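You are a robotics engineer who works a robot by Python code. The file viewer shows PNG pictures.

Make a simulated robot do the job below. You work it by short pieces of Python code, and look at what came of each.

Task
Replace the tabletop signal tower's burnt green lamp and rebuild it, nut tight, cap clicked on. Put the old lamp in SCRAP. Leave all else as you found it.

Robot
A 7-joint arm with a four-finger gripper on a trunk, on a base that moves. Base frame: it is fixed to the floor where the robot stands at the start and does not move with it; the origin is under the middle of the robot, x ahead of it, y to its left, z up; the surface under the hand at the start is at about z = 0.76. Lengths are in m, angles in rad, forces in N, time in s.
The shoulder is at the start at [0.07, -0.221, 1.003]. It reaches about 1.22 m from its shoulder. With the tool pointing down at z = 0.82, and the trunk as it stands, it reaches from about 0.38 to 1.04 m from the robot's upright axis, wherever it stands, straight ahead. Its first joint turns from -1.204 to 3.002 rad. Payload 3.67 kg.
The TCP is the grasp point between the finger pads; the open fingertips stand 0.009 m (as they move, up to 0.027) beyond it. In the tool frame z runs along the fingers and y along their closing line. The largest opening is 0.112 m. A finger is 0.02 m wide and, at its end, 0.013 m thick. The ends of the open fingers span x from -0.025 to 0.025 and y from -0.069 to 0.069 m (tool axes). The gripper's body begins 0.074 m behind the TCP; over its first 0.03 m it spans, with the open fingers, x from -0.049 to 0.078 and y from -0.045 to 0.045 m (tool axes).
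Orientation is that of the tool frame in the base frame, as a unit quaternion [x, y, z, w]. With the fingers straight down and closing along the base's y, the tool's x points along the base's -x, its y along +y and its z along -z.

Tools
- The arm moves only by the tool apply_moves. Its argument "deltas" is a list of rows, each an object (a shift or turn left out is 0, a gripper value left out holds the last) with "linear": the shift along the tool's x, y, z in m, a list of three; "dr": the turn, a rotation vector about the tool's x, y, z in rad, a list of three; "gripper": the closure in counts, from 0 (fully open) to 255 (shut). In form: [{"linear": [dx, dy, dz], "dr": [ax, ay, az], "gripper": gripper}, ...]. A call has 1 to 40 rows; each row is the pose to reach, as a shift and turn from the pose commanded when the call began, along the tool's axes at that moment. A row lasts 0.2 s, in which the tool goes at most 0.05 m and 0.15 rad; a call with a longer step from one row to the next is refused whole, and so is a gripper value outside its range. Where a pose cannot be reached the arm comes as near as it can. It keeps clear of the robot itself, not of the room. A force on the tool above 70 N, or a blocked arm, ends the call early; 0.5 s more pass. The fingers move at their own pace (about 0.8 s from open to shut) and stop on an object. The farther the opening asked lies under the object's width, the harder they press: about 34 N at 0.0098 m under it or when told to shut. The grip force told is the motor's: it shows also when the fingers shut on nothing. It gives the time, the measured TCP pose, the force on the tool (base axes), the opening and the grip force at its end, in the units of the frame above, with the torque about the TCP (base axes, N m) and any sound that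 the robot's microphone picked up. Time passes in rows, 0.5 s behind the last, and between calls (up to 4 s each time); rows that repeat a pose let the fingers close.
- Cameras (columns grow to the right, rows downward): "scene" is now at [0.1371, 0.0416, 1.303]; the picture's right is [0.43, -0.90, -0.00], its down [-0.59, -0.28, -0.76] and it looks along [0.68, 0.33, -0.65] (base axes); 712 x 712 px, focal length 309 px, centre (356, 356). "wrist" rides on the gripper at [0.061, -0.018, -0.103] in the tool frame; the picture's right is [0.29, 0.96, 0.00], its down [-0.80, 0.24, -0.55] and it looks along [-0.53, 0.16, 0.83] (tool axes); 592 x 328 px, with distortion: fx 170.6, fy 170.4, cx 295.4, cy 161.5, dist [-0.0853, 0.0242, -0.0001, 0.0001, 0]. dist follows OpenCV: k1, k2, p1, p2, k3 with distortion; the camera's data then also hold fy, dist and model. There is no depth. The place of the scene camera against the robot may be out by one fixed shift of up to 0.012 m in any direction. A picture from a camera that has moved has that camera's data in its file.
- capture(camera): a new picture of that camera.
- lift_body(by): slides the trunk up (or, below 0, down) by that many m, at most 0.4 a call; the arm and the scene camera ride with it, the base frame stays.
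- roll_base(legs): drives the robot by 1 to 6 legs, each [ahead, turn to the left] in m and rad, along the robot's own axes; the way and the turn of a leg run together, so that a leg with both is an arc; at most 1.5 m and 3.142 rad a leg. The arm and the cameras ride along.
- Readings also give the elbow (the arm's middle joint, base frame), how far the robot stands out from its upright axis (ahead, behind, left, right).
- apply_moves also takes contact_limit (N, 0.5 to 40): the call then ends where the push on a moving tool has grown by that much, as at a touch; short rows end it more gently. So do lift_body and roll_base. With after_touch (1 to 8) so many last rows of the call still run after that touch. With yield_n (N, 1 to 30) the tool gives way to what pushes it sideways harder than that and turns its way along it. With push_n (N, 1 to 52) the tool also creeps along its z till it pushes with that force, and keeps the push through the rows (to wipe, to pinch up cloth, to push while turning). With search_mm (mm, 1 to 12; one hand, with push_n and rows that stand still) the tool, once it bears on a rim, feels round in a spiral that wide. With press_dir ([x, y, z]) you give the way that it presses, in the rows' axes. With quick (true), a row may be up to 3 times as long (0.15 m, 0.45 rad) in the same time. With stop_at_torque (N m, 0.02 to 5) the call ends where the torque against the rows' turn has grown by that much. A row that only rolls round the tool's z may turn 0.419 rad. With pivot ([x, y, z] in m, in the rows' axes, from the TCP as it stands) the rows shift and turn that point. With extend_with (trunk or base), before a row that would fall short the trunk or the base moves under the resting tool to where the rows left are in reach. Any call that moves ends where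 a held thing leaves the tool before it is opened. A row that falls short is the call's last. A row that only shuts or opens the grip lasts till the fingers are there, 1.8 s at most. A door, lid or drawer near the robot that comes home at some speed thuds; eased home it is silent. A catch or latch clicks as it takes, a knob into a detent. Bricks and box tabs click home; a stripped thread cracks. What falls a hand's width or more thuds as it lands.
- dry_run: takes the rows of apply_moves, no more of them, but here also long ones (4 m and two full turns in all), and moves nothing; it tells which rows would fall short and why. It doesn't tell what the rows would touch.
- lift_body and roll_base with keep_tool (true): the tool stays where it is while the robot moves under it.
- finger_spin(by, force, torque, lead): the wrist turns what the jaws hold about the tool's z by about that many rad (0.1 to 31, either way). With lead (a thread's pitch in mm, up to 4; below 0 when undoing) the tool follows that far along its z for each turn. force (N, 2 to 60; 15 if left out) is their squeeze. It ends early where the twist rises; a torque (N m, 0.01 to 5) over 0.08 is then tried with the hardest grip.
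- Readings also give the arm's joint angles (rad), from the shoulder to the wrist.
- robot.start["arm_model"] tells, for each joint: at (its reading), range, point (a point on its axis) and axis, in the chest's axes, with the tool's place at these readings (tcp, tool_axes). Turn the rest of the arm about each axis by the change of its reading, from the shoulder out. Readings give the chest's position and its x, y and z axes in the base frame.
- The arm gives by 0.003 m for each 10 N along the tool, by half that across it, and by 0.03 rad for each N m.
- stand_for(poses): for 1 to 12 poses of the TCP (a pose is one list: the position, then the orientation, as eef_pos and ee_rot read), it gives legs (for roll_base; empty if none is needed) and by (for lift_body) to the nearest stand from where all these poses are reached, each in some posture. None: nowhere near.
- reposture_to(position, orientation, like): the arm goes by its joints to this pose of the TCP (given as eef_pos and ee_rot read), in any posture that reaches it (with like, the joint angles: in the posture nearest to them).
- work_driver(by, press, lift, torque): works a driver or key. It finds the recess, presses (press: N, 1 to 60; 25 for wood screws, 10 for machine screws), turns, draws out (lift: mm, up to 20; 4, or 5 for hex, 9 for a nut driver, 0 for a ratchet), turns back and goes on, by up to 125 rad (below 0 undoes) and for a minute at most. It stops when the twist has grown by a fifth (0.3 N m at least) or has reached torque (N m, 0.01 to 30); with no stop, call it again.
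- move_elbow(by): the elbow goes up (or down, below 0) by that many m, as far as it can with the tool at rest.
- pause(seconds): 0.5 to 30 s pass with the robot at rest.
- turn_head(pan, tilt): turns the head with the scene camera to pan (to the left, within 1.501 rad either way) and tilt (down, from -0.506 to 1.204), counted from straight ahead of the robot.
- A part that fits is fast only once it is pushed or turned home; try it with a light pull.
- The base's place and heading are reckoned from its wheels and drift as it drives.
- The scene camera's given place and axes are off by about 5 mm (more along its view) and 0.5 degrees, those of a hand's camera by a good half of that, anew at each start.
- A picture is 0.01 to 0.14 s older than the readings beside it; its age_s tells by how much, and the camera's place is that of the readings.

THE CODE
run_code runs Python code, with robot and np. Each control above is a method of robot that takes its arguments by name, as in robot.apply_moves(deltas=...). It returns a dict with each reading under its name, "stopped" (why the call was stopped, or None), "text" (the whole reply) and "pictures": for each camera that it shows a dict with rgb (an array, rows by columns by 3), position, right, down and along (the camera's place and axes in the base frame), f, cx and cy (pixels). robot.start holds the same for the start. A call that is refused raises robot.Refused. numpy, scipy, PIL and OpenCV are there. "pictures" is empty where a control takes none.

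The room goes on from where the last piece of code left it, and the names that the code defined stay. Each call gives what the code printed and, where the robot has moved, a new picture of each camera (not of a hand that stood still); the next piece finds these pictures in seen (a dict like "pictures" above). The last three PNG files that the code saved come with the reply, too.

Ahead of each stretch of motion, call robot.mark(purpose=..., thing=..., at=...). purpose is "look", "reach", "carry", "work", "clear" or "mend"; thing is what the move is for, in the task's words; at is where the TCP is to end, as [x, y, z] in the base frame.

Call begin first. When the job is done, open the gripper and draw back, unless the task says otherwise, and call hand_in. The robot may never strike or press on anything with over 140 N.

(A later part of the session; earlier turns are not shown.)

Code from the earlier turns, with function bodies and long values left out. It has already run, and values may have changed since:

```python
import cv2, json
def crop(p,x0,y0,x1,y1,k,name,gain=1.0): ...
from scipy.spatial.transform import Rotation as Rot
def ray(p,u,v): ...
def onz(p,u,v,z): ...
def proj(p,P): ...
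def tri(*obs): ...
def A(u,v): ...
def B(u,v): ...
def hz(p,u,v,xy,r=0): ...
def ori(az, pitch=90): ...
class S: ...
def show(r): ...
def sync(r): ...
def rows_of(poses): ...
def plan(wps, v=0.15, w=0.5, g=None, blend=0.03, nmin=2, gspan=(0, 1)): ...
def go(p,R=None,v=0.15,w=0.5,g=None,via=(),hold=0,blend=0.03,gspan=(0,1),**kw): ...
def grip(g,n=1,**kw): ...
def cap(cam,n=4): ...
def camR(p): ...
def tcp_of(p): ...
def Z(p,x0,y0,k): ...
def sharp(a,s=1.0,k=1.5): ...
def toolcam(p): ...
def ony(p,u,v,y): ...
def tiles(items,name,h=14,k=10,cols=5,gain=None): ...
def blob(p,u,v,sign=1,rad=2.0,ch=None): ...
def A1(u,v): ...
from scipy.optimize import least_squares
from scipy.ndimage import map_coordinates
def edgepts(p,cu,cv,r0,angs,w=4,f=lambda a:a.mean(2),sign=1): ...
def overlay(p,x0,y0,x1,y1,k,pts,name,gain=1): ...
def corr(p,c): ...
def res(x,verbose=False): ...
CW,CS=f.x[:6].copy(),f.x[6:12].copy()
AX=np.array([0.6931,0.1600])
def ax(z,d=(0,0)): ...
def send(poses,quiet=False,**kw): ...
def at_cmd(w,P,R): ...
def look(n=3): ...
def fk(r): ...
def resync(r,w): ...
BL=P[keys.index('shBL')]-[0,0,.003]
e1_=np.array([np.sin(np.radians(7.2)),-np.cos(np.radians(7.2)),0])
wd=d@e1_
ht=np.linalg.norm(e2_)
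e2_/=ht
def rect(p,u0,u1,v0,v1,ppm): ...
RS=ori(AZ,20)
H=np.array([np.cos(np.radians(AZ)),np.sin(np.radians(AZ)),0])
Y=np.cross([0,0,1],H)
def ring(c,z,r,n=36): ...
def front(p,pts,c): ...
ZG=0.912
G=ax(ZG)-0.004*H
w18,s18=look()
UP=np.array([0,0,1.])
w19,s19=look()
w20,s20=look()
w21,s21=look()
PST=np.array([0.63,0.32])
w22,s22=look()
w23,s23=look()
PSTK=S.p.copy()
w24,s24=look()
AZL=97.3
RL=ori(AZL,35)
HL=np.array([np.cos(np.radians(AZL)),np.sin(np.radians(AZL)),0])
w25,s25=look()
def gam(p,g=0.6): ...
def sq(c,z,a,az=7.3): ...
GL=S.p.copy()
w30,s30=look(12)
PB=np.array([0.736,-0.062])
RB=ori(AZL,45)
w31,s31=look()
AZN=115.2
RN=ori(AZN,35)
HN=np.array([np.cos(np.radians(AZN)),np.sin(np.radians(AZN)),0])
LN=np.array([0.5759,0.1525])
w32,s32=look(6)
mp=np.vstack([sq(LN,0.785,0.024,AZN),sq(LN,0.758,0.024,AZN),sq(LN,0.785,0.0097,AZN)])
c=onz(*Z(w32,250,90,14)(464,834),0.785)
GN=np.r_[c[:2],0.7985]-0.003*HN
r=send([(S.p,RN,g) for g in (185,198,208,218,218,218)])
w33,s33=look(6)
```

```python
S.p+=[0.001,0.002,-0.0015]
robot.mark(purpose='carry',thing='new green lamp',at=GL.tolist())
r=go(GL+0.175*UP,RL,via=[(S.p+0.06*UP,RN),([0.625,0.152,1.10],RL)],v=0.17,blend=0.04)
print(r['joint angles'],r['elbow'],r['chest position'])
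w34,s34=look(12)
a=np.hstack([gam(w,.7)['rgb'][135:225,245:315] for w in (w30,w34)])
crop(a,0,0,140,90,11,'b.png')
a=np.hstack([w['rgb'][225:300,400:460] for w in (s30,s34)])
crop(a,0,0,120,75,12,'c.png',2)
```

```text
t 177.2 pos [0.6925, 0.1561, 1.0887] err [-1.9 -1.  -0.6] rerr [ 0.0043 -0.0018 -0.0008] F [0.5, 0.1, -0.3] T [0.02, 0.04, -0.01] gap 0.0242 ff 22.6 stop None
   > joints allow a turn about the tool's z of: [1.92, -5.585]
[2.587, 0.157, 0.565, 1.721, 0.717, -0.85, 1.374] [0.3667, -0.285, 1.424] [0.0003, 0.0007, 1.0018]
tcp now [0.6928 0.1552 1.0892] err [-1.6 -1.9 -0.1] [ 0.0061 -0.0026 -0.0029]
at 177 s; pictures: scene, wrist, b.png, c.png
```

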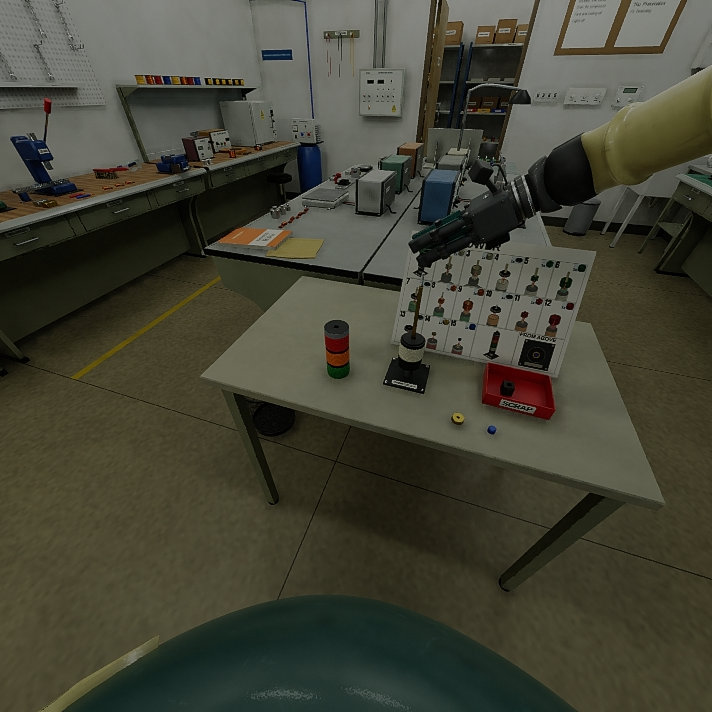

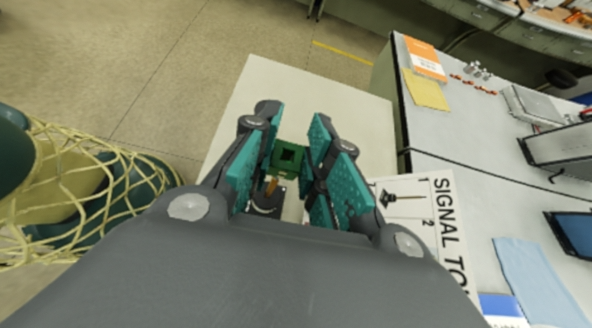

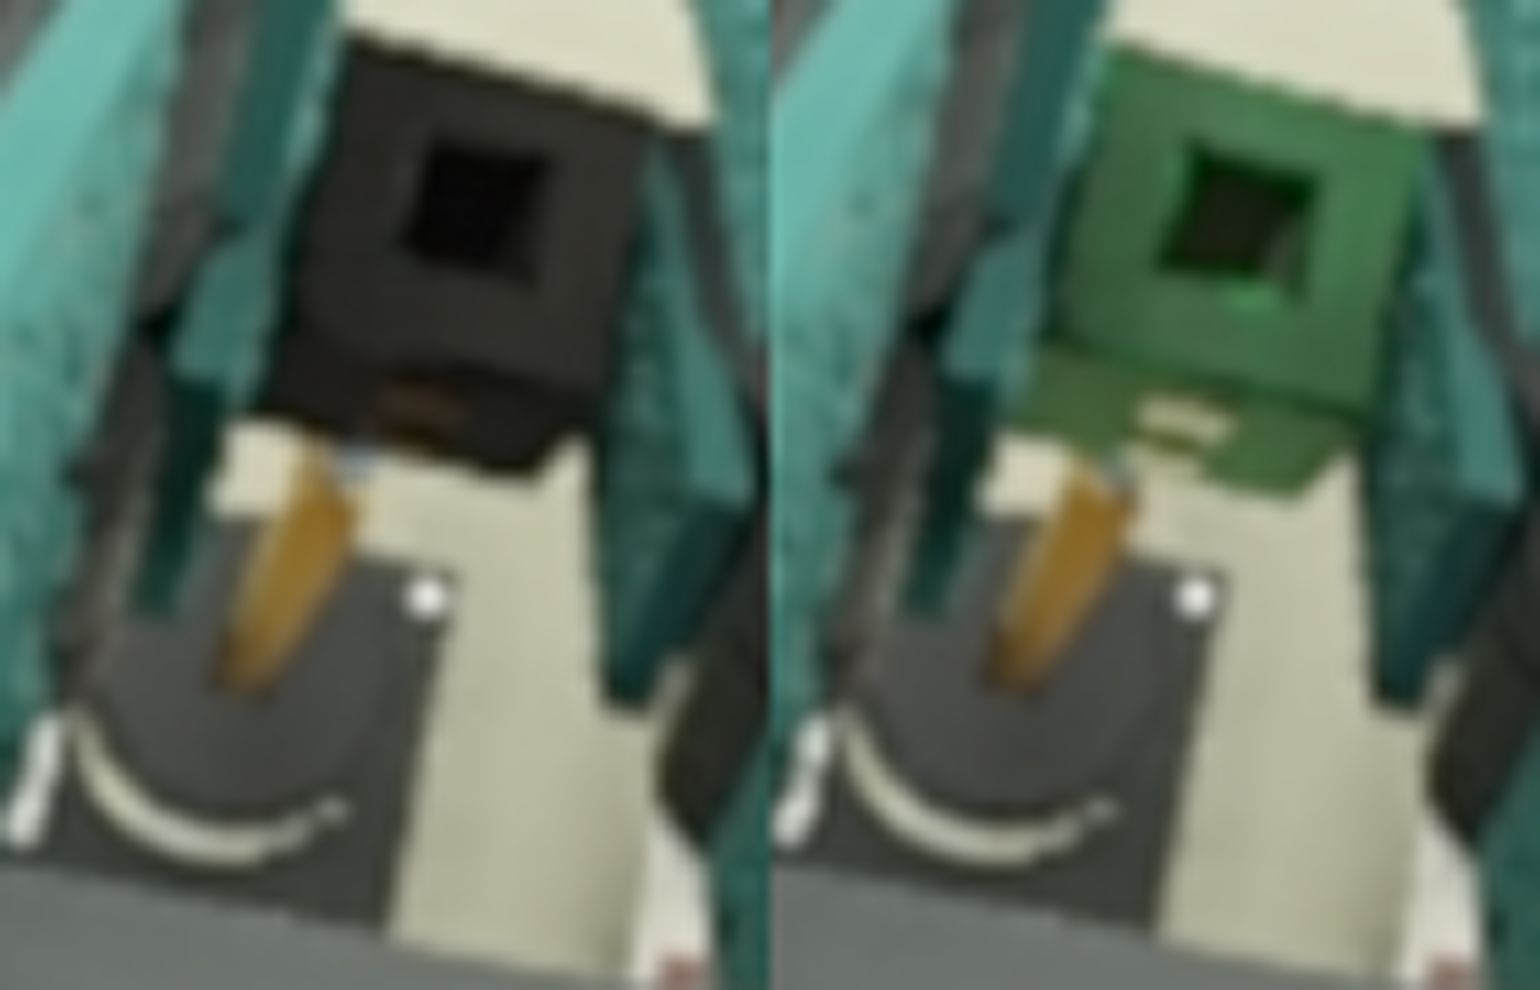

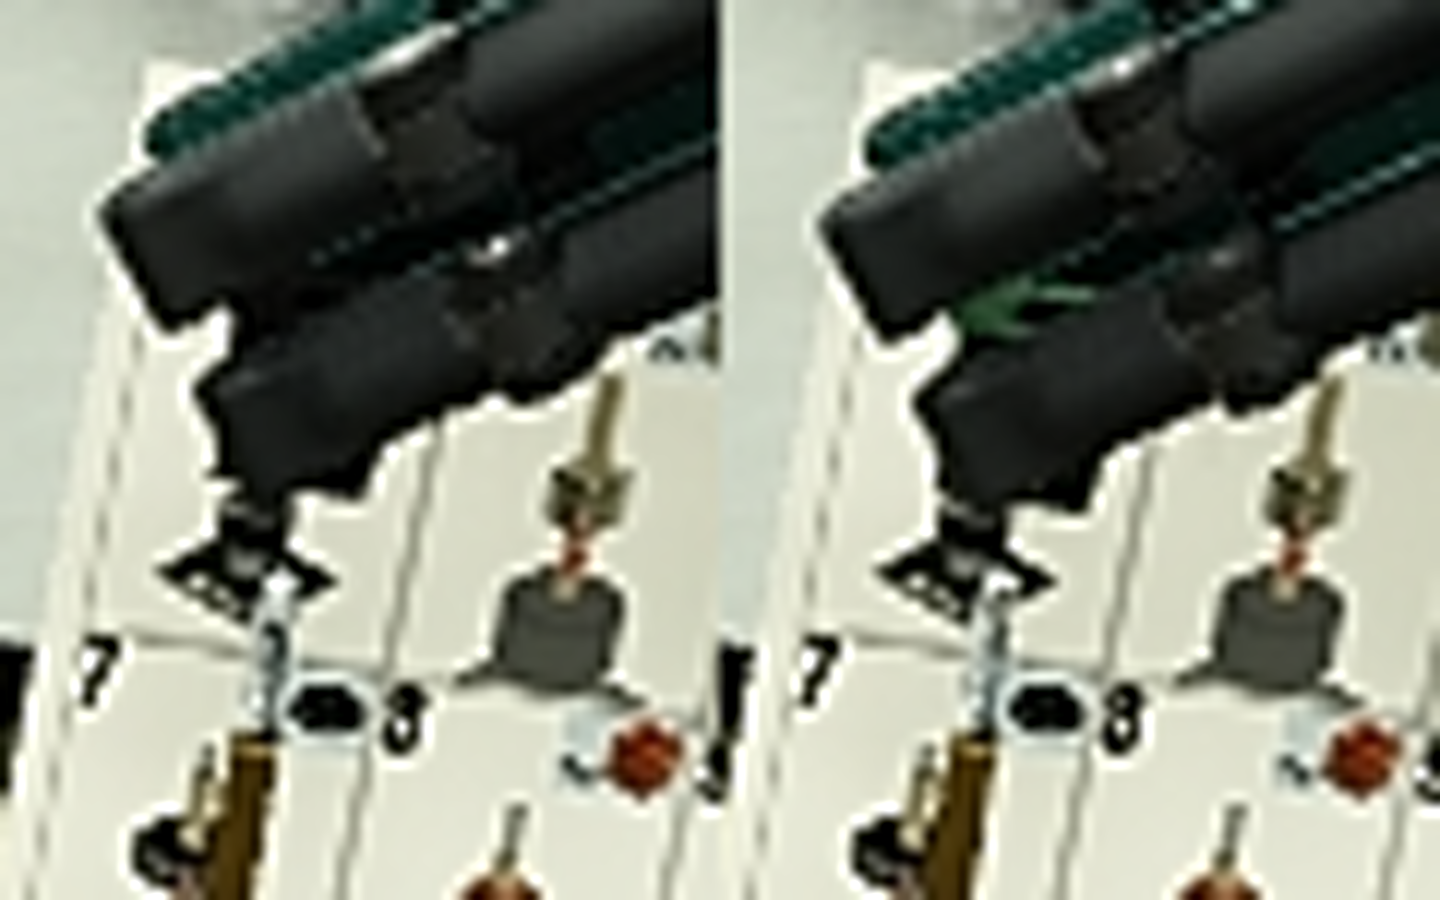

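```python
nsh=np.cross(e1_,e2_)
c1t=np.array([0.4679,0.6213]);tx=np.array([np.cos(np.radians(7)),np.sin(np.radians(7))]);ty=np.array([tx[1],-tx[0]])
def cast(p,u,v):
    o,d=ray(p,u,v);t=(BL-o)@nsh/(d@nsh)
    if t>0:
        X=o+t*d;a,b=(X-BL)@e1_,(X-BL)@e2_
        if 0.006<a<wd-.006 and .006<b<ht-.006:return X,'sheet'
        if -.012<a<wd+.012 and -.012<b<ht+.012:return None,None
    if d[2]<-0.05:
        X=o+d*(0.758-o[2])/d[2];a,b=(X[:2]-c1t)@tx,(X[:2]-c1t)@ty
        if -.01<a<.6 and -.01<b<.98:return None,None
        if a>.6 and X[0]>1.15 and np.linalg.norm(X-o)<2.5: return X,'far'
        if X[0]<0.45 and X[1]<0.5: return None,None
        X=o+d*min(-o[2]/d[2],3);return X,'far'
    return o+3*d,'far'
GM=np.zeros((328,592),np.uint8)
cv2.fillPoly(GM,[np.array([(0,318),(140,200),(175,175),(178,95),(245,85),(245,0),(460,0),(375,115),(405,150),(415,215),(500,328),(0,328)])],1)
def relpose(a,b,mask=GM,verbose=True):
    def pre(p):
        g=np.asarray(p['rgb'],np.float32).mean(2);g=np.log(g+20);g=cv2.GaussianBlur(g,(0,0),.8)-cv2.GaussianBlur(g,(0,0),6);return np.clip(128+g*130,0,255).astype(np.uint8)
    ga,gb=pre(a),pre(b);m=(1-cv2.dilate(mask,np.ones((13,13),np.uint8)))
    m[:8]=0;m[-8:]=0;m[:,:8]=0;m[:,-8:]=0
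    p0=cv2.goodFeaturesToTrack(ga,400,0.02,6,mask=m)
    p1,st,er=cv2.calcOpticalFlowPyrLK(ga,gb,p0,None,winSize=(13,13),maxLevel=1,criteria=(3,60,1e-4))
    X=[];U=[];kind=[]
    for u,v,k in zip(p0[:,0],p1[:,0],st[:,0]):
        x,kd=cast(a,*u)
        if k and x is not None:X.append(x);U.append(v);kind.append(kd)
    X=np.array(X);U=np.array(U)
    def rr(x): return (proj(corr(at_cmd(a,a['P']+x[:3],Rot.from_rotvec(x[3:])*a['R']),CW),X)-U).ravel()
    g=least_squares(rr,np.zeros(6),loss='cauchy',f_scale=0.2,x_scale=1e-3)
    sg=1.48*np.median(np.abs(g.fun));sd=sg*np.sqrt(np.diag(np.linalg.inv(g.jac.T@g.jac)))
    if verbose:print('rel mm',np.round(g.x[:3]*1e3,2),'rot',g.x[3:],'sd',np.round(sd[:3]*1e3,2),'n',kind.count('sheet'),kind.count('far'),'px',round(sg,2))
    return g.x
d=relpose(w30,w34)
```

```text
rel mm [-0.81 -0.45 -0.99] rot [ 0.0021 -0.0026  0.0028] sd [0.2  0.07 0.17] n 19 82 px 0.11
at 177 s; pictures: none, as the robot has not moved
```

```python
S.p=S.p+d[:3];S.R=Rot.from_rotvec(d[3:])*S.R
GL2=GL+0.0008*HL
zs=np.r_[0.172,0.168,np.arange(0.163,0.115,-0.004),np.arange(0.113,0.008,-0.008),0.006,0.004,0.0025,0.001,0,-0.001,-0.002,-0.003]
r=send([(GL2+z*UP,RL,None) for z in zs],contact_limit=3)
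print(len(zs),S.p-GL2)
w35,s35=look(6)
crop(gam(w35,.8),230,90,350,230,8,'a.png')
crop(s35,375,235,495,395,7,'c.png',2)
```

```text
t 186.6 pos [0.6947, 0.1569, 0.915] err [ 0.4 -1.   0. ] rerr [ 0.0018  0.0064 -0.0076] F [-0.3, 0.7, 1.0] T [0.02, -0.01, 0.04] gap 0.0242 ff 22.4 stop stopped in row 36: the force on the tool changed by as much as was asked; the commanded pose now lies on the row's line, as far along as the tool got
   > joints allow a turn about the tool's z of: [2.094, -5.585]
   > stopped in row 36: the force on the tool changed by as much as was asked; the commanded pose now lies on the row's line, as far along as the tool got
36 [0.     0.     0.0007]
tcp now [0.6937 0.1584 0.9151] err [-0.6  0.5  0.1] [ 0.0012  0.0042 -0.0093]
at 187 s; pictures: scene, wrist, a.png, c.png
```

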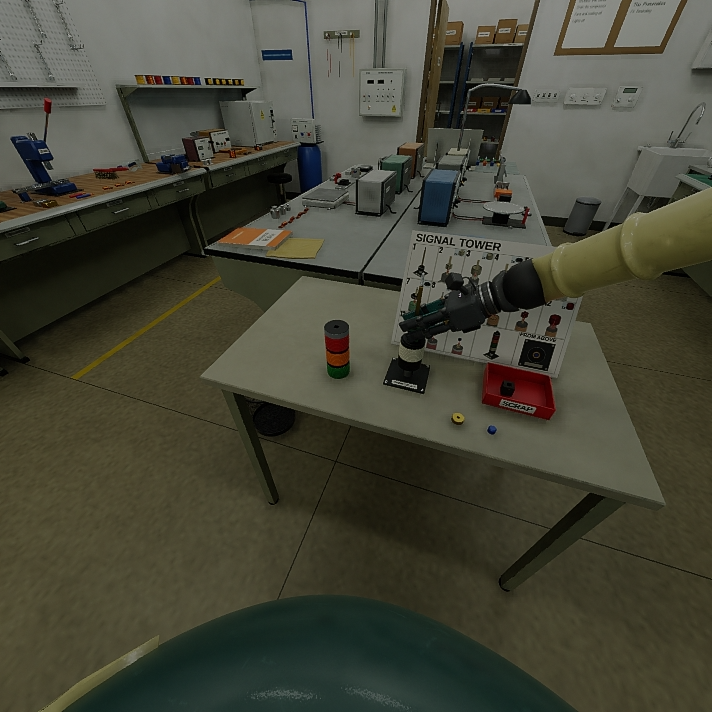

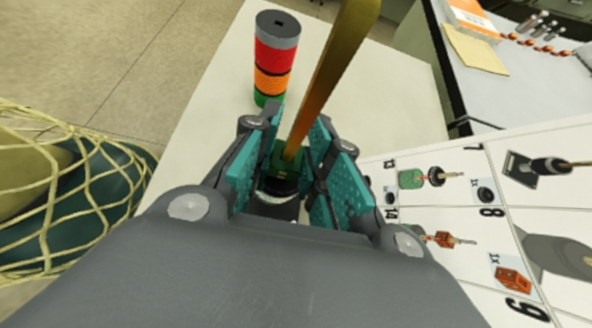

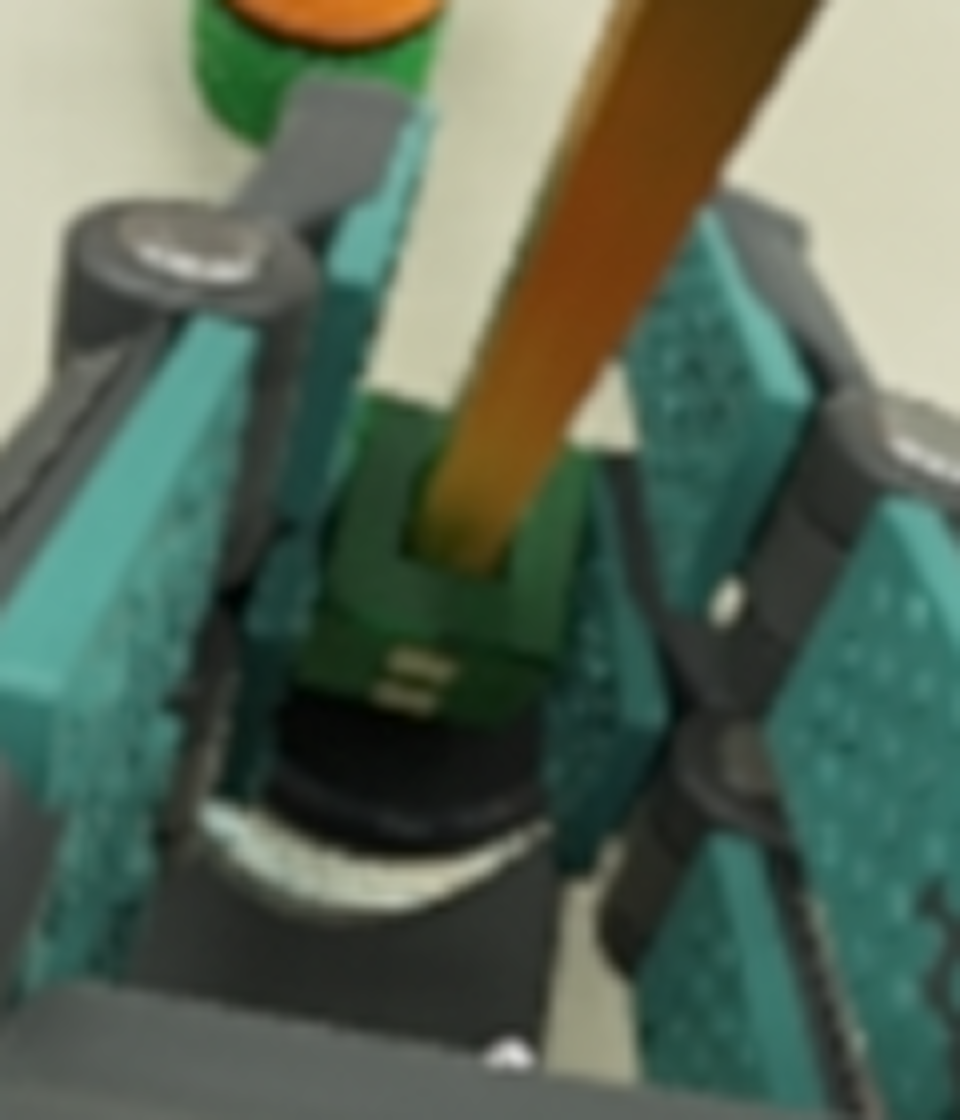

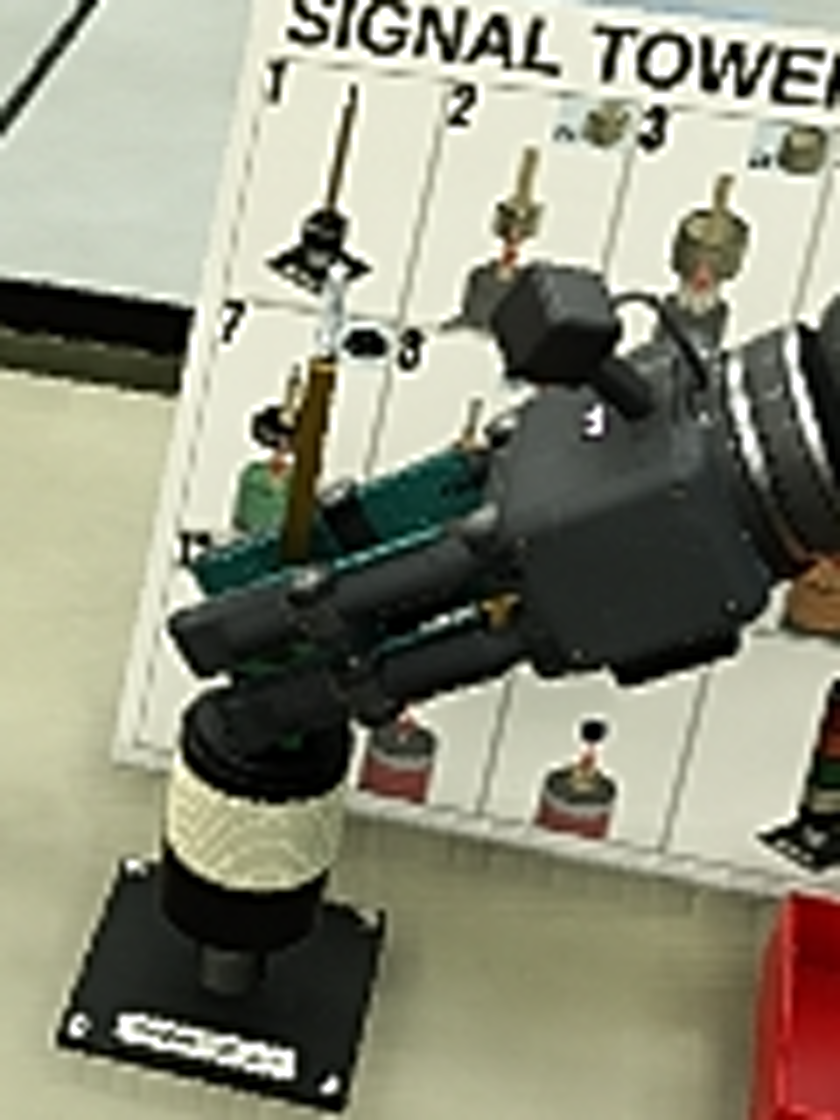

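```python
S.R=Rot.from_rotvec([0.001,0.003,-0.005])*S.R
robot.mark(purpose='clear',thing='new green lamp',at=(GL-0.085*HL+0.012*UP).tolist())
r=send([(S.p,S.R,g) for g in (200,180,160)])
ps=plan([(GL-0.085*HL+0.014*UP,RL),([0.63,0.065,0.93],ori(90,35)),([0.565,0.18,0.91],ori(68,28)),(PSTK-0.07*H+0.037*UP,RS)],v=0.14,g=65,blend=0.04,gspan=(0.4,0.95))
dr=robot.dry_run(deltas=rows_of(ps+[(PSTK,RS,None),([*PST,1.097],RS,None),(G+0.185*UP,RS,None),(G,RS,None)]));print(dr['text'])
if 'every row' in dr['text']:
    robot.mark(purpose='reach',thing='green lens with the tiers above it',at=PSTK.tolist())
    r=send(ps)
    print(r['joint angles'],r['elbow'],r['chest position'])
    w36,s36=look(6)
    d=relpose(w25,w36);print(w25['P'],w36['P'])
    crop(np.vstack([w25['rgb'],w36['rgb']]),0,0,592,656,2,'a.png')
    crop(s36,290,230,520,430,5,'c.png',2)
```

```text
t 187.5 pos [0.6948, 0.157, 0.9145] err [ 0.5 -0.9 -0.5] rerr [-0.001   0.0026  0.0017] F [-0.4, 0.1, 0.0] T [0.01, -0.01, -0.04] gap 0.0412 ff 0.1 stop None
   > mean force: [-0.05, 0.03, 0.49]
   > joints allow a turn about the tool's z of: [2.094, -5.585]
every row is in reach
t 191.6 pos [0.5906, 0.2606, 0.8342] err [ 0.8 -2.1  0.2] rerr [ 0.0045 -0.0039  0.0008] F [-0.2, 0.1, -0.3] T [0.01, 0.01, 0.02] gap 0.0829 ff 0.1 stop None
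   > joints allow a turn about the tool's z of: [2.967, -2.793]
[1.553, 0.367, 1.375, 2.208, 0.188, 0.885, 1.484] [0.5683, -0.3748, 0.9856] [0.0005, 0.0006, 1.0016]
tcp now [0.5907 0.261  0.8343] err [ 0.8 -1.6  0.3] [ 0.0023 -0.0048 -0.0002]
rel mm [-0.23 -1.37  0.73] rot [-0.     -0.004   0.0021] sd [0.18 0.05 0.05] n 59 36 px 0.15
[0.5898 0.2627 0.8342] [0.5898 0.2627 0.834 ]
at 192 s; pictures: scene, wrist, a.png, c.png
```

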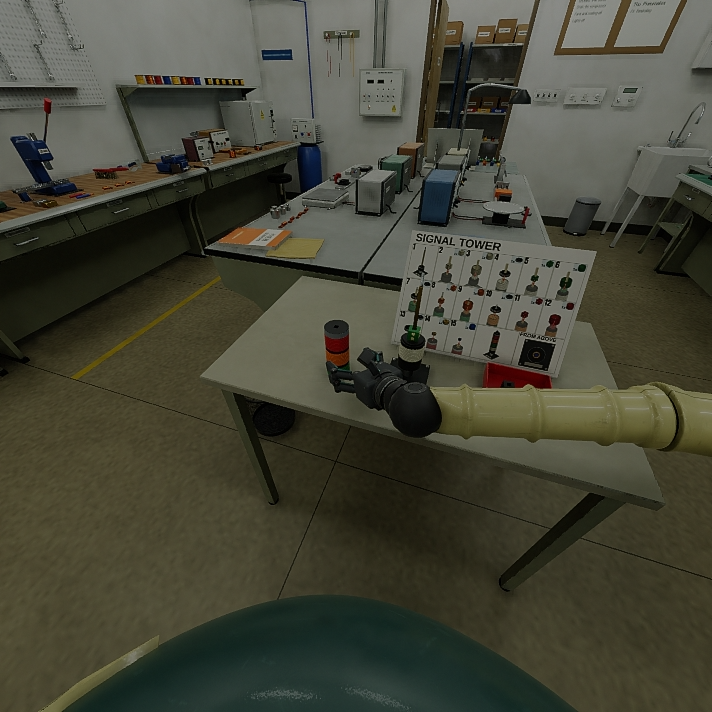

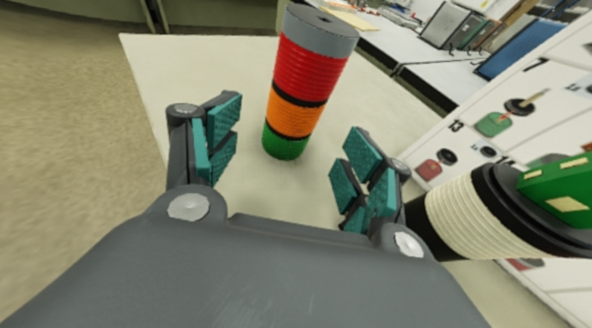

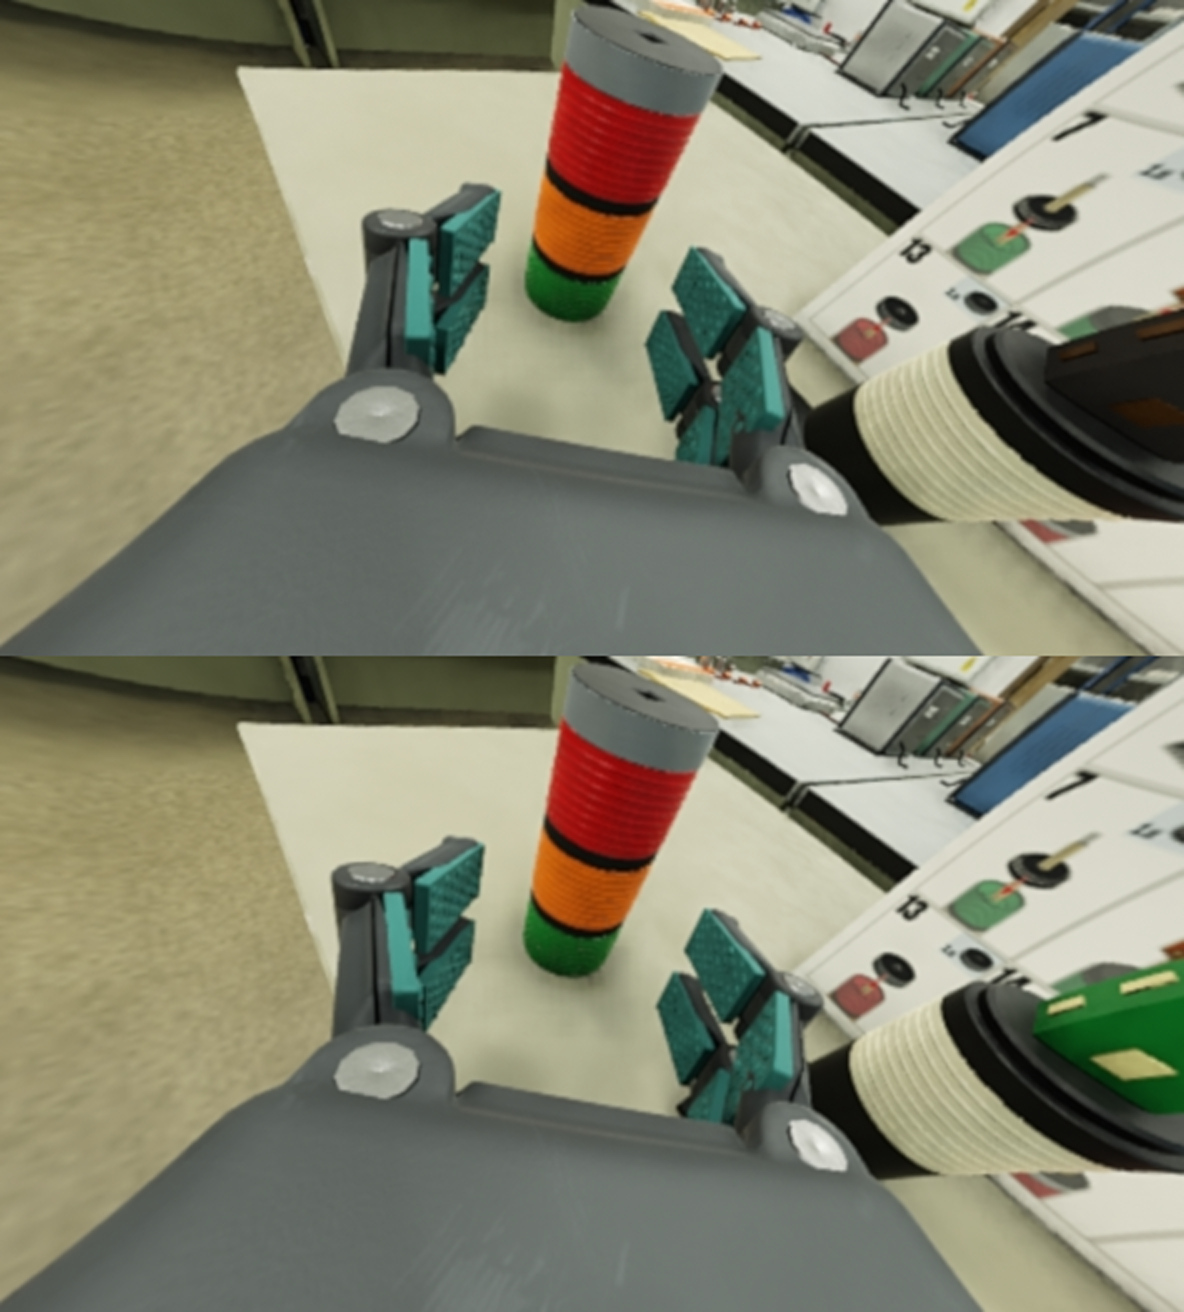

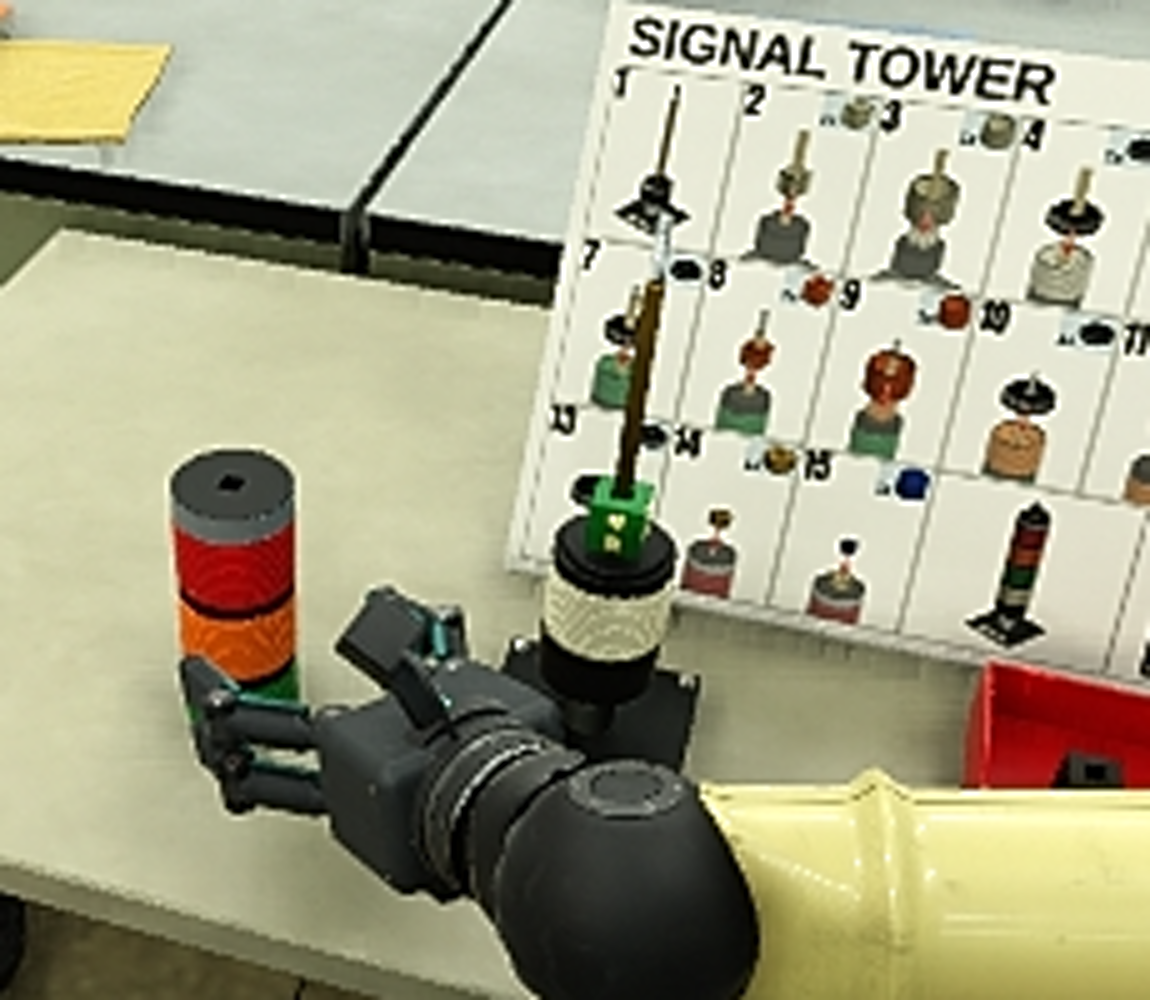

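```python
S.p=w25['P']+d[:3];S.R=Rot.from_rotvec(d[3:])*RS
d2=relpose(w24,w23)
REF=corr(at_cmd(w21,G,RS),CW)
def stack_model(x):
    # x: shift (H,Y,up) and tilt about H,Y of the stack against its nominal place in the hand
    Rm=Rot.from_rotvec(x[3]*H+x[4]*Y);c=ax(ZG);sh=x[0]*H+x[1]*Y+x[2]*UP
    def T(P):return c+sh+Rm.apply(P-c)
    o=REF['position'];v=o[:2]-AX;a0=np.arctan2(v[1],v[0]);da=np.arccos(0.028/np.linalg.norm(v))
    P=[];Q=[];meta=[]
    def pt(a,z):return np.array([AX[0]+.028*np.cos(a),AX[1]+.028*np.sin(a),z])
    for z,ch,sg,nm,rng in ((0.9588,0,1,'red_bot',np.linspace(-.85,.85,16)),(0.953,0,-1,'or_top',np.linspace(-.85,.85,16)),(0.915,0,1,'or_bot',np.linspace(-.8,.8,12)),(0.9945,1,1,'cover',np.linspace(-.1,.75,10))):
        for k in rng:P.append(pt(a0+k*da,z));Q.append((pt(a0+k*da+.01,z),pt(a0+k*da,z+.001)));meta.append((nm,ch,sg))
    for side,zs in ((-1,np.r_[0.935:0.95:.002,0.963:0.995:.002]),(1,np.r_[0.965:0.995:.002])):
        for z in zs:
            p=pt(a0+side*da,z);P.append(p);Q.append((p+[0,0,.001],p+(p-ax(z))*.05));meta.append(('sil%d'%side,2,1))
    P=proj(REF,T(np.array(P)));Tn=proj(REF,T(np.array([q[0] for q in Q])))-P;O=proj(REF,T(np.array([q[1] for q in Q])))-P
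    N=np.c_[-Tn[:,1],Tn[:,0]];N/=np.linalg.norm(N,axis=1)[:,None];N*=np.sign((N*O).sum(1))[:,None]
    return P,N,meta
P0,N0,META=stack_model(np.zeros(5))
J=np.array([((stack_model(np.eye(5)[k]*1e-4)[0]-P0)*N0).sum(1)/1e-4 for k in range(5)]).T
def stack_edges(w,around=None,W_=9):
    im=np.asarray(w['rgb'],float);out=[]
    for i,(p,n,(nm,ch,sg)) in enumerate(zip(P0,N0,META)):
        t=np.arange(-W_,W_,.1)+(0 if around is None else around[i]);val=map_coordinates(im[...,ch],[p[1]+t*n[1],p[0]+t*n[0]],order=1,mode='nearest')
        g=cv2.GaussianBlur((np.gradient(val)*sg)[None],(0,0),5)[0];j=np.argmax(g);m=np.abs(t-t[j])<2;ww=np.clip(g[m]-.4*g[j],0,None);out.append((t[m]*ww).sum()/max(ww.sum(),1e-9))
    return np.array(out)
E21=stack_edges(w21)
def stackfit(w,tag=''):
    e=stack_edges(w,E21,8)-E21
    g=least_squares(lambda x:np.r_[J@x-e,x[3:]/0.02],np.zeros(5),loss='soft_l1',f_scale=.2,x_scale=1e-3)
    print(tag,'stack in hand H,Y,up mm',np.round(g.x[:3]*1e3,2),'tilt',g.x[3:],'px',np.round(np.median(np.abs(g.fun)),2));return g.x
for n in (17,18,19,20,22,23,24): stackfit(globals()['w%d'%n],n)
overlay(w21,230,0,450,220,5,P0+N0*E21[:,None],'b.png')
r=go(w24['P']+d2[:3],Rot.from_rotvec(d2[3:])*RS,v=0.06,g=92)
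w37,s37=look(6)
relpose(w23,w37);x=stackfit(w37)
```

```text
rel mm [ 0.03 -0.72  0.18] rot [-0.0011 -0.0015 -0.0003] sd [0.1  0.03 0.04] n 24 45 px 0.08
17 stack in hand H,Y,up mm [0.13 1.21 0.06] tilt [-0.0007 -0.0028] px 0.21
18 stack in hand H,Y,up mm [-0.05 -0.11  0.28] tilt [-0.0034 -0.0034] px 0.19
19 stack in hand H,Y,up mm [-0.15  0.16  0.28] tilt [ 0.0039 -0.0018] px 0.2
20 stack in hand H,Y,up mm [-0.23  0.07  0.04] tilt [0.0018 0.004 ] px 0.21
22 stack in hand H,Y,up mm [-0.14  0.04  0.1 ] tilt [0.0017 0.0014] px 0.2
23 stack in hand H,Y,up mm [-0.13  0.04  0.08] tilt [0.001  0.0017] px 0.19
24 stack in hand H,Y,up mm [-0.73 -0.72 -0.06] tilt [ 0.0029 -0.0004] px 0.3
t 194.0 pos [0.6303, 0.3198, 0.7985] err [ 0.3  0.5 -0.9] rerr [-0.0021 -0.0019 -0.0039] F [-0.1, 0.0, 0.1] T [-0.02, 0.0, 0.04] gap 0.0727 ff 0.1 stop None
   > joints allow a turn about the tool's z of: [2.967, -2.618]
tcp now [0.6293 0.3214 0.798 ] err [-0.7  2.1 -1.4] [-0.0006 -0.0022 -0.0063]
rel mm [-0.59  0.6   0.84] rot [-0.0034 -0.0036 -0.0049] sd [0.18 0.06 0.08] n 25 44 px 0.13
 stack in hand H,Y,up mm [-0.36 -1.17 -1.04] tilt [ 0.0091 -0.0025] px 0.27
at 194 s; pictures: scene, wrist, b.png
```

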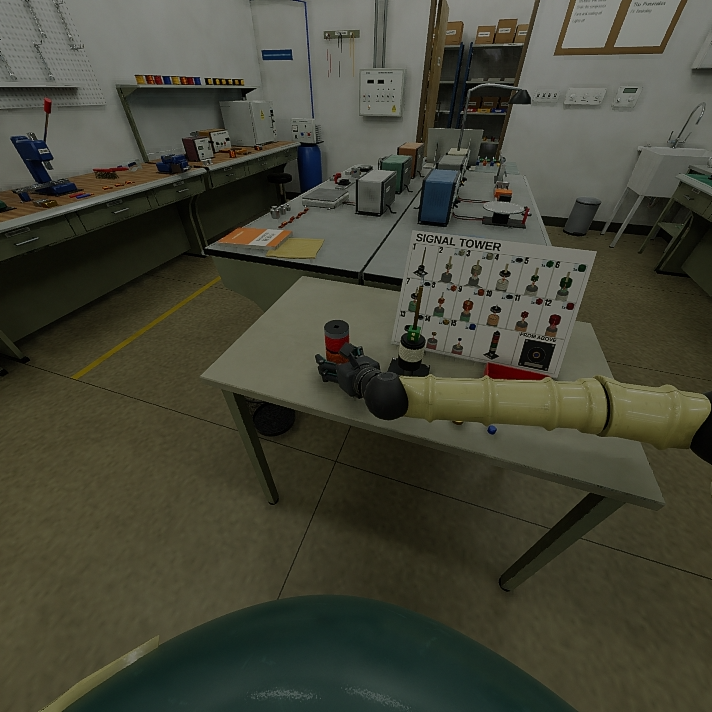

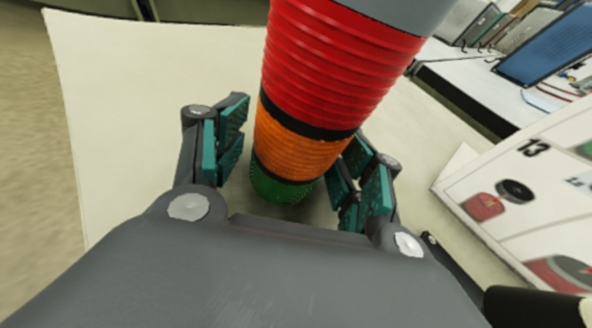

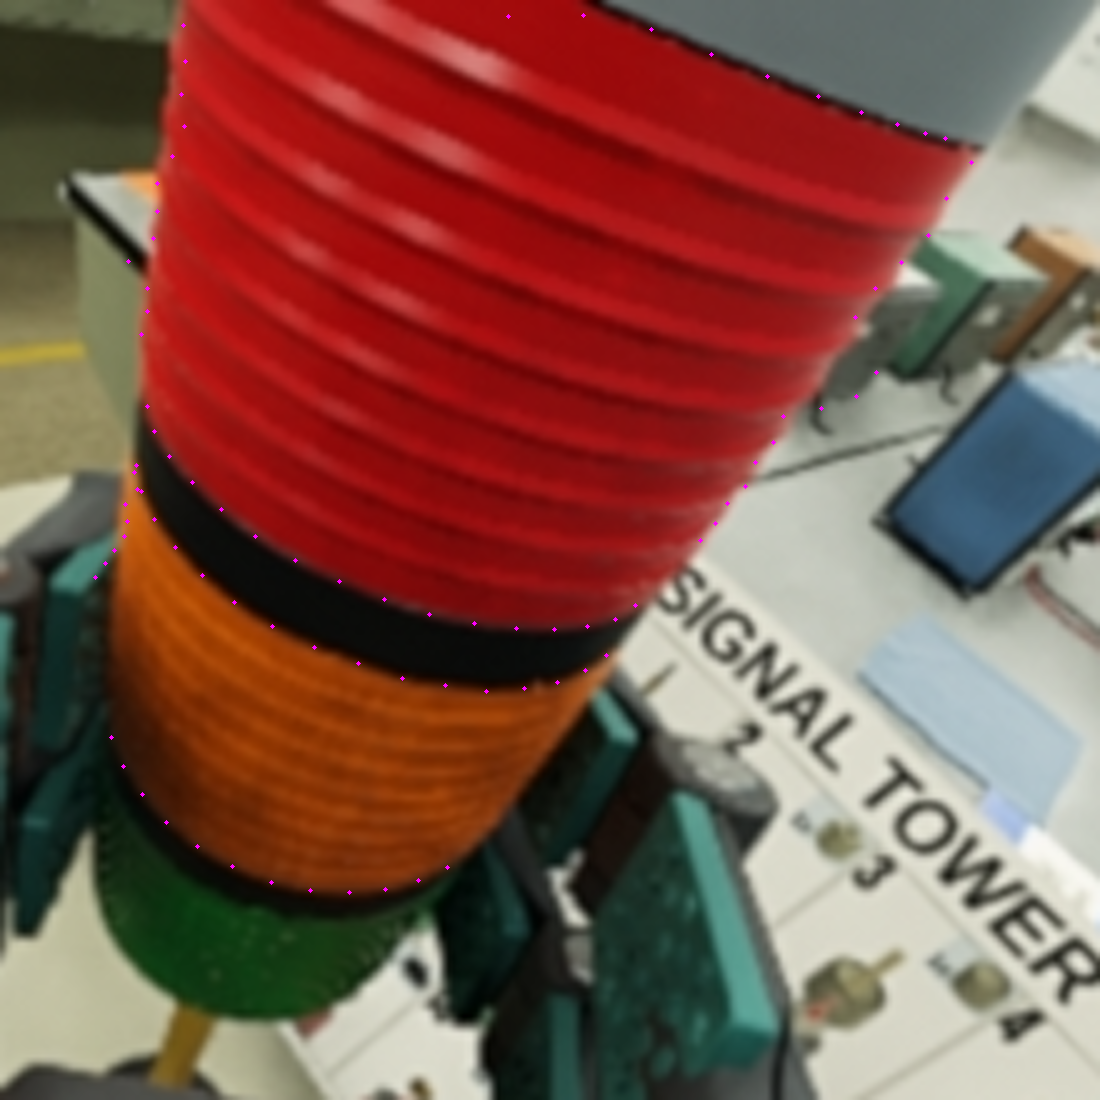

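```python
E21=np.median([stack_edges(w) for w in (w18,w19,w20,w22,w23)],0)
for n in (18,19,20,21,22,23,24,37): stackfit(globals()['w%d'%n],n)
tp=S.p-0.00015*H-0.001*Y-0.0009*UP;tR=Rot.from_rotvec([0.0038,0.004,0.0049])*S.R
r=send([(tp,tR,g) for g in (105,116)])
w38,s38=look(6)
d=relpose(w23,w38);x=stackfit(w38)
if abs(x[1])<0.0006:
    r=send([(tp,tR,g) for g in (124,133,143,143)])
    w39,s39=look(6)
    d=relpose(w23,w39);x=stackfit(w39)
```

```text
18 stack in hand H,Y,up mm [-0.08 -0.12  0.18] tilt [-0.0032 -0.0013] px 0.08
19 stack in hand H,Y,up mm [-0.2   0.03  0.04] tilt [0.0005 0.0031] px 0.09
20 stack in hand H,Y,up mm [-0.21  0.04  0.03] tilt [0.001  0.0033] px 0.12
21 stack in hand H,Y,up mm [-0.11 -0.05  0.19] tilt [-0.002  -0.0013] px 0.11
22 stack in hand H,Y,up mm [-0.14 -0.02  0.08] tilt [0.0001 0.0015] px 0.1
23 stack in hand H,Y,up mm [-0.11 -0.05  0.2 ] tilt [-0.0015 -0.0009] px 0.1
24 stack in hand H,Y,up mm [-0.63 -0.9   0.08] tilt [-0.0014 -0.0051] px 0.22
37 stack in hand H,Y,up mm [-0.31 -1.29 -0.92] tilt [ 0.0065 -0.006 ] px 0.22
t 194.6 pos [0.6301, 0.3187, 0.7974] err [-0.7  0.1 -1.1] rerr [-0.0012  0.0052 -0.0038] F [0.7, 0.1, 0.8] T [-0.02, -0.01, -0.01] gap 0.0603 ff 0.1 stop None
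   > joints allow a turn about the tool's z of: [2.967, -2.618]
tcp now [0.6296 0.3191 0.7972] err [-1.2  0.5 -1.3] [ 0.0001  0.0071 -0.001 ]
rel mm [-0.   -0.08 -0.6 ] rot [-0.0005  0.0083  0.0032] sd [0.22 0.08 0.08] n 25 43 px 0.17
 stack in hand H,Y,up mm [-0.11 -0.07  0.37] tilt [-0.0032 -0.0078] px 0.21
t 195.8 pos [0.6304, 0.3183, 0.7974] err [-0.4 -0.3 -1.1] rerr [-0.0012  0.0052 -0.0038] F [0.3, 1.2, 0.9] T [-0.03, -0.01, -0.01] gap 0.0553 ff 19.6 stop None
   > mean force: [-0.04, 0.02, 0.74]
   > joints allow a turn about the tool's z of: [2.967, -2.618]
tcp now [0.6298 0.3187 0.7972] err [-1.   0.1 -1.3] [ 0.0004  0.0068 -0.0011]
rel mm [ 0.33 -0.44 -0.66] rot [-0.0005  0.008   0.003 ] sd [0.17 0.06 0.06] n 25 43 px 0.13
 stack in hand H,Y,up mm [ 0.08 -0.32  0.66] tilt [-0.0129 -0.0056] px 0.24
at 196 s; pictures: scene, wrist
```

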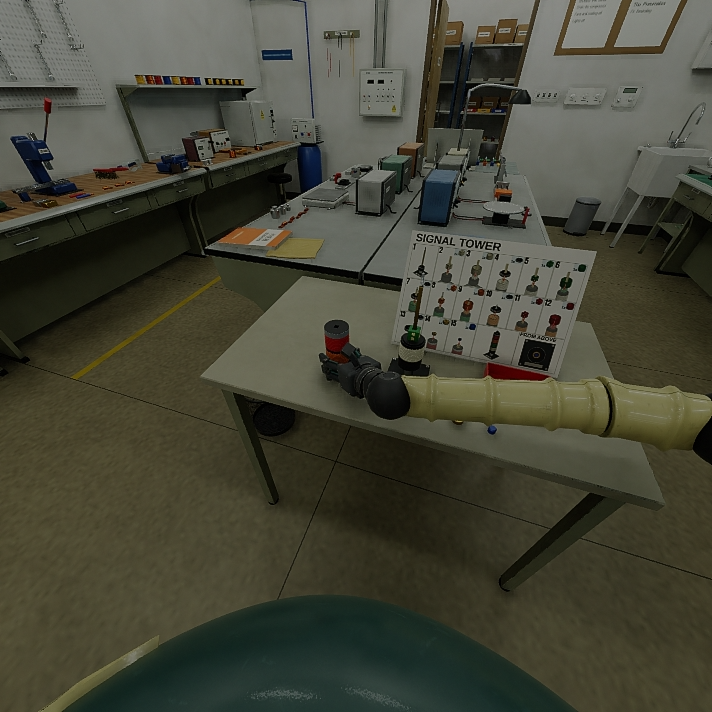

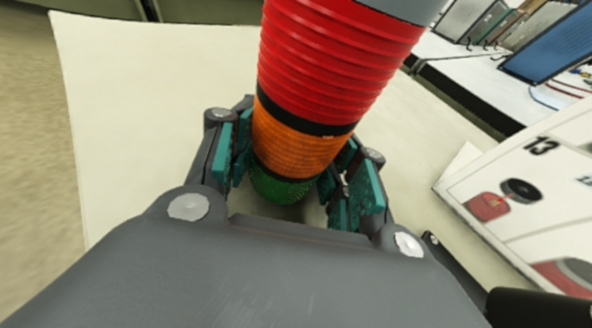

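```python
S.p=np.array([0.63,0.32,0.7992])+d[:3];S.R=Rot.from_rotvec([0.002,0.004,0.0])*RS
robot.mark(purpose='carry',thing='green lens with the tiers above it',at=G.tolist())
r=go(G+0.185*UP,RS,via=[([*PST,0.83],RS),([*PST,G[2]+0.195],RS),(G+0.195*UP,RS)],v=0.08,blend=0.05)
print(r['joint angles'],r['elbow'],r['chest position'])
w40,s40=look(8)
d=relpose(w21,w40);x=stackfit(w40)
crop(s40,375,165,495,395,6,'c.png',2)
```

```text
t 203.7 pos [0.6921, 0.1579, 1.0959] err [ 1.3  1.2 -1.1] rerr [-0.0033 -0.0011  0.0026] F [0.1, 1.1, -1.0] T [-0.05, 0.03, 0.01] gap 0.0553 ff 18.6 stop None
   > joints allow a turn about the tool's z of: [2.618, -6.109]
[2.035, 0.595, 1.417, 2.08, 0.946, 0.538, 1.115] [0.4747, -0.4823, 1.2022] [0.0005, 0.0007, 1.0016]
tcp now [0.6911 0.1595 1.0952] err [ 0.3  2.8 -1.8] [-0.0025 -0.0027  0.0003]
rel mm [ 1.02  2.16 -0.49] rot [-0.0021 -0.001   0.003 ] sd [0.13 0.08 0.1 ] n 36 125 px 0.15
 stack in hand H,Y,up mm [ 0.15 -0.26  0.71] tilt [-0.0119 -0.0085] px 0.24
at 204 s; pictures: scene, wrist, c.png
```

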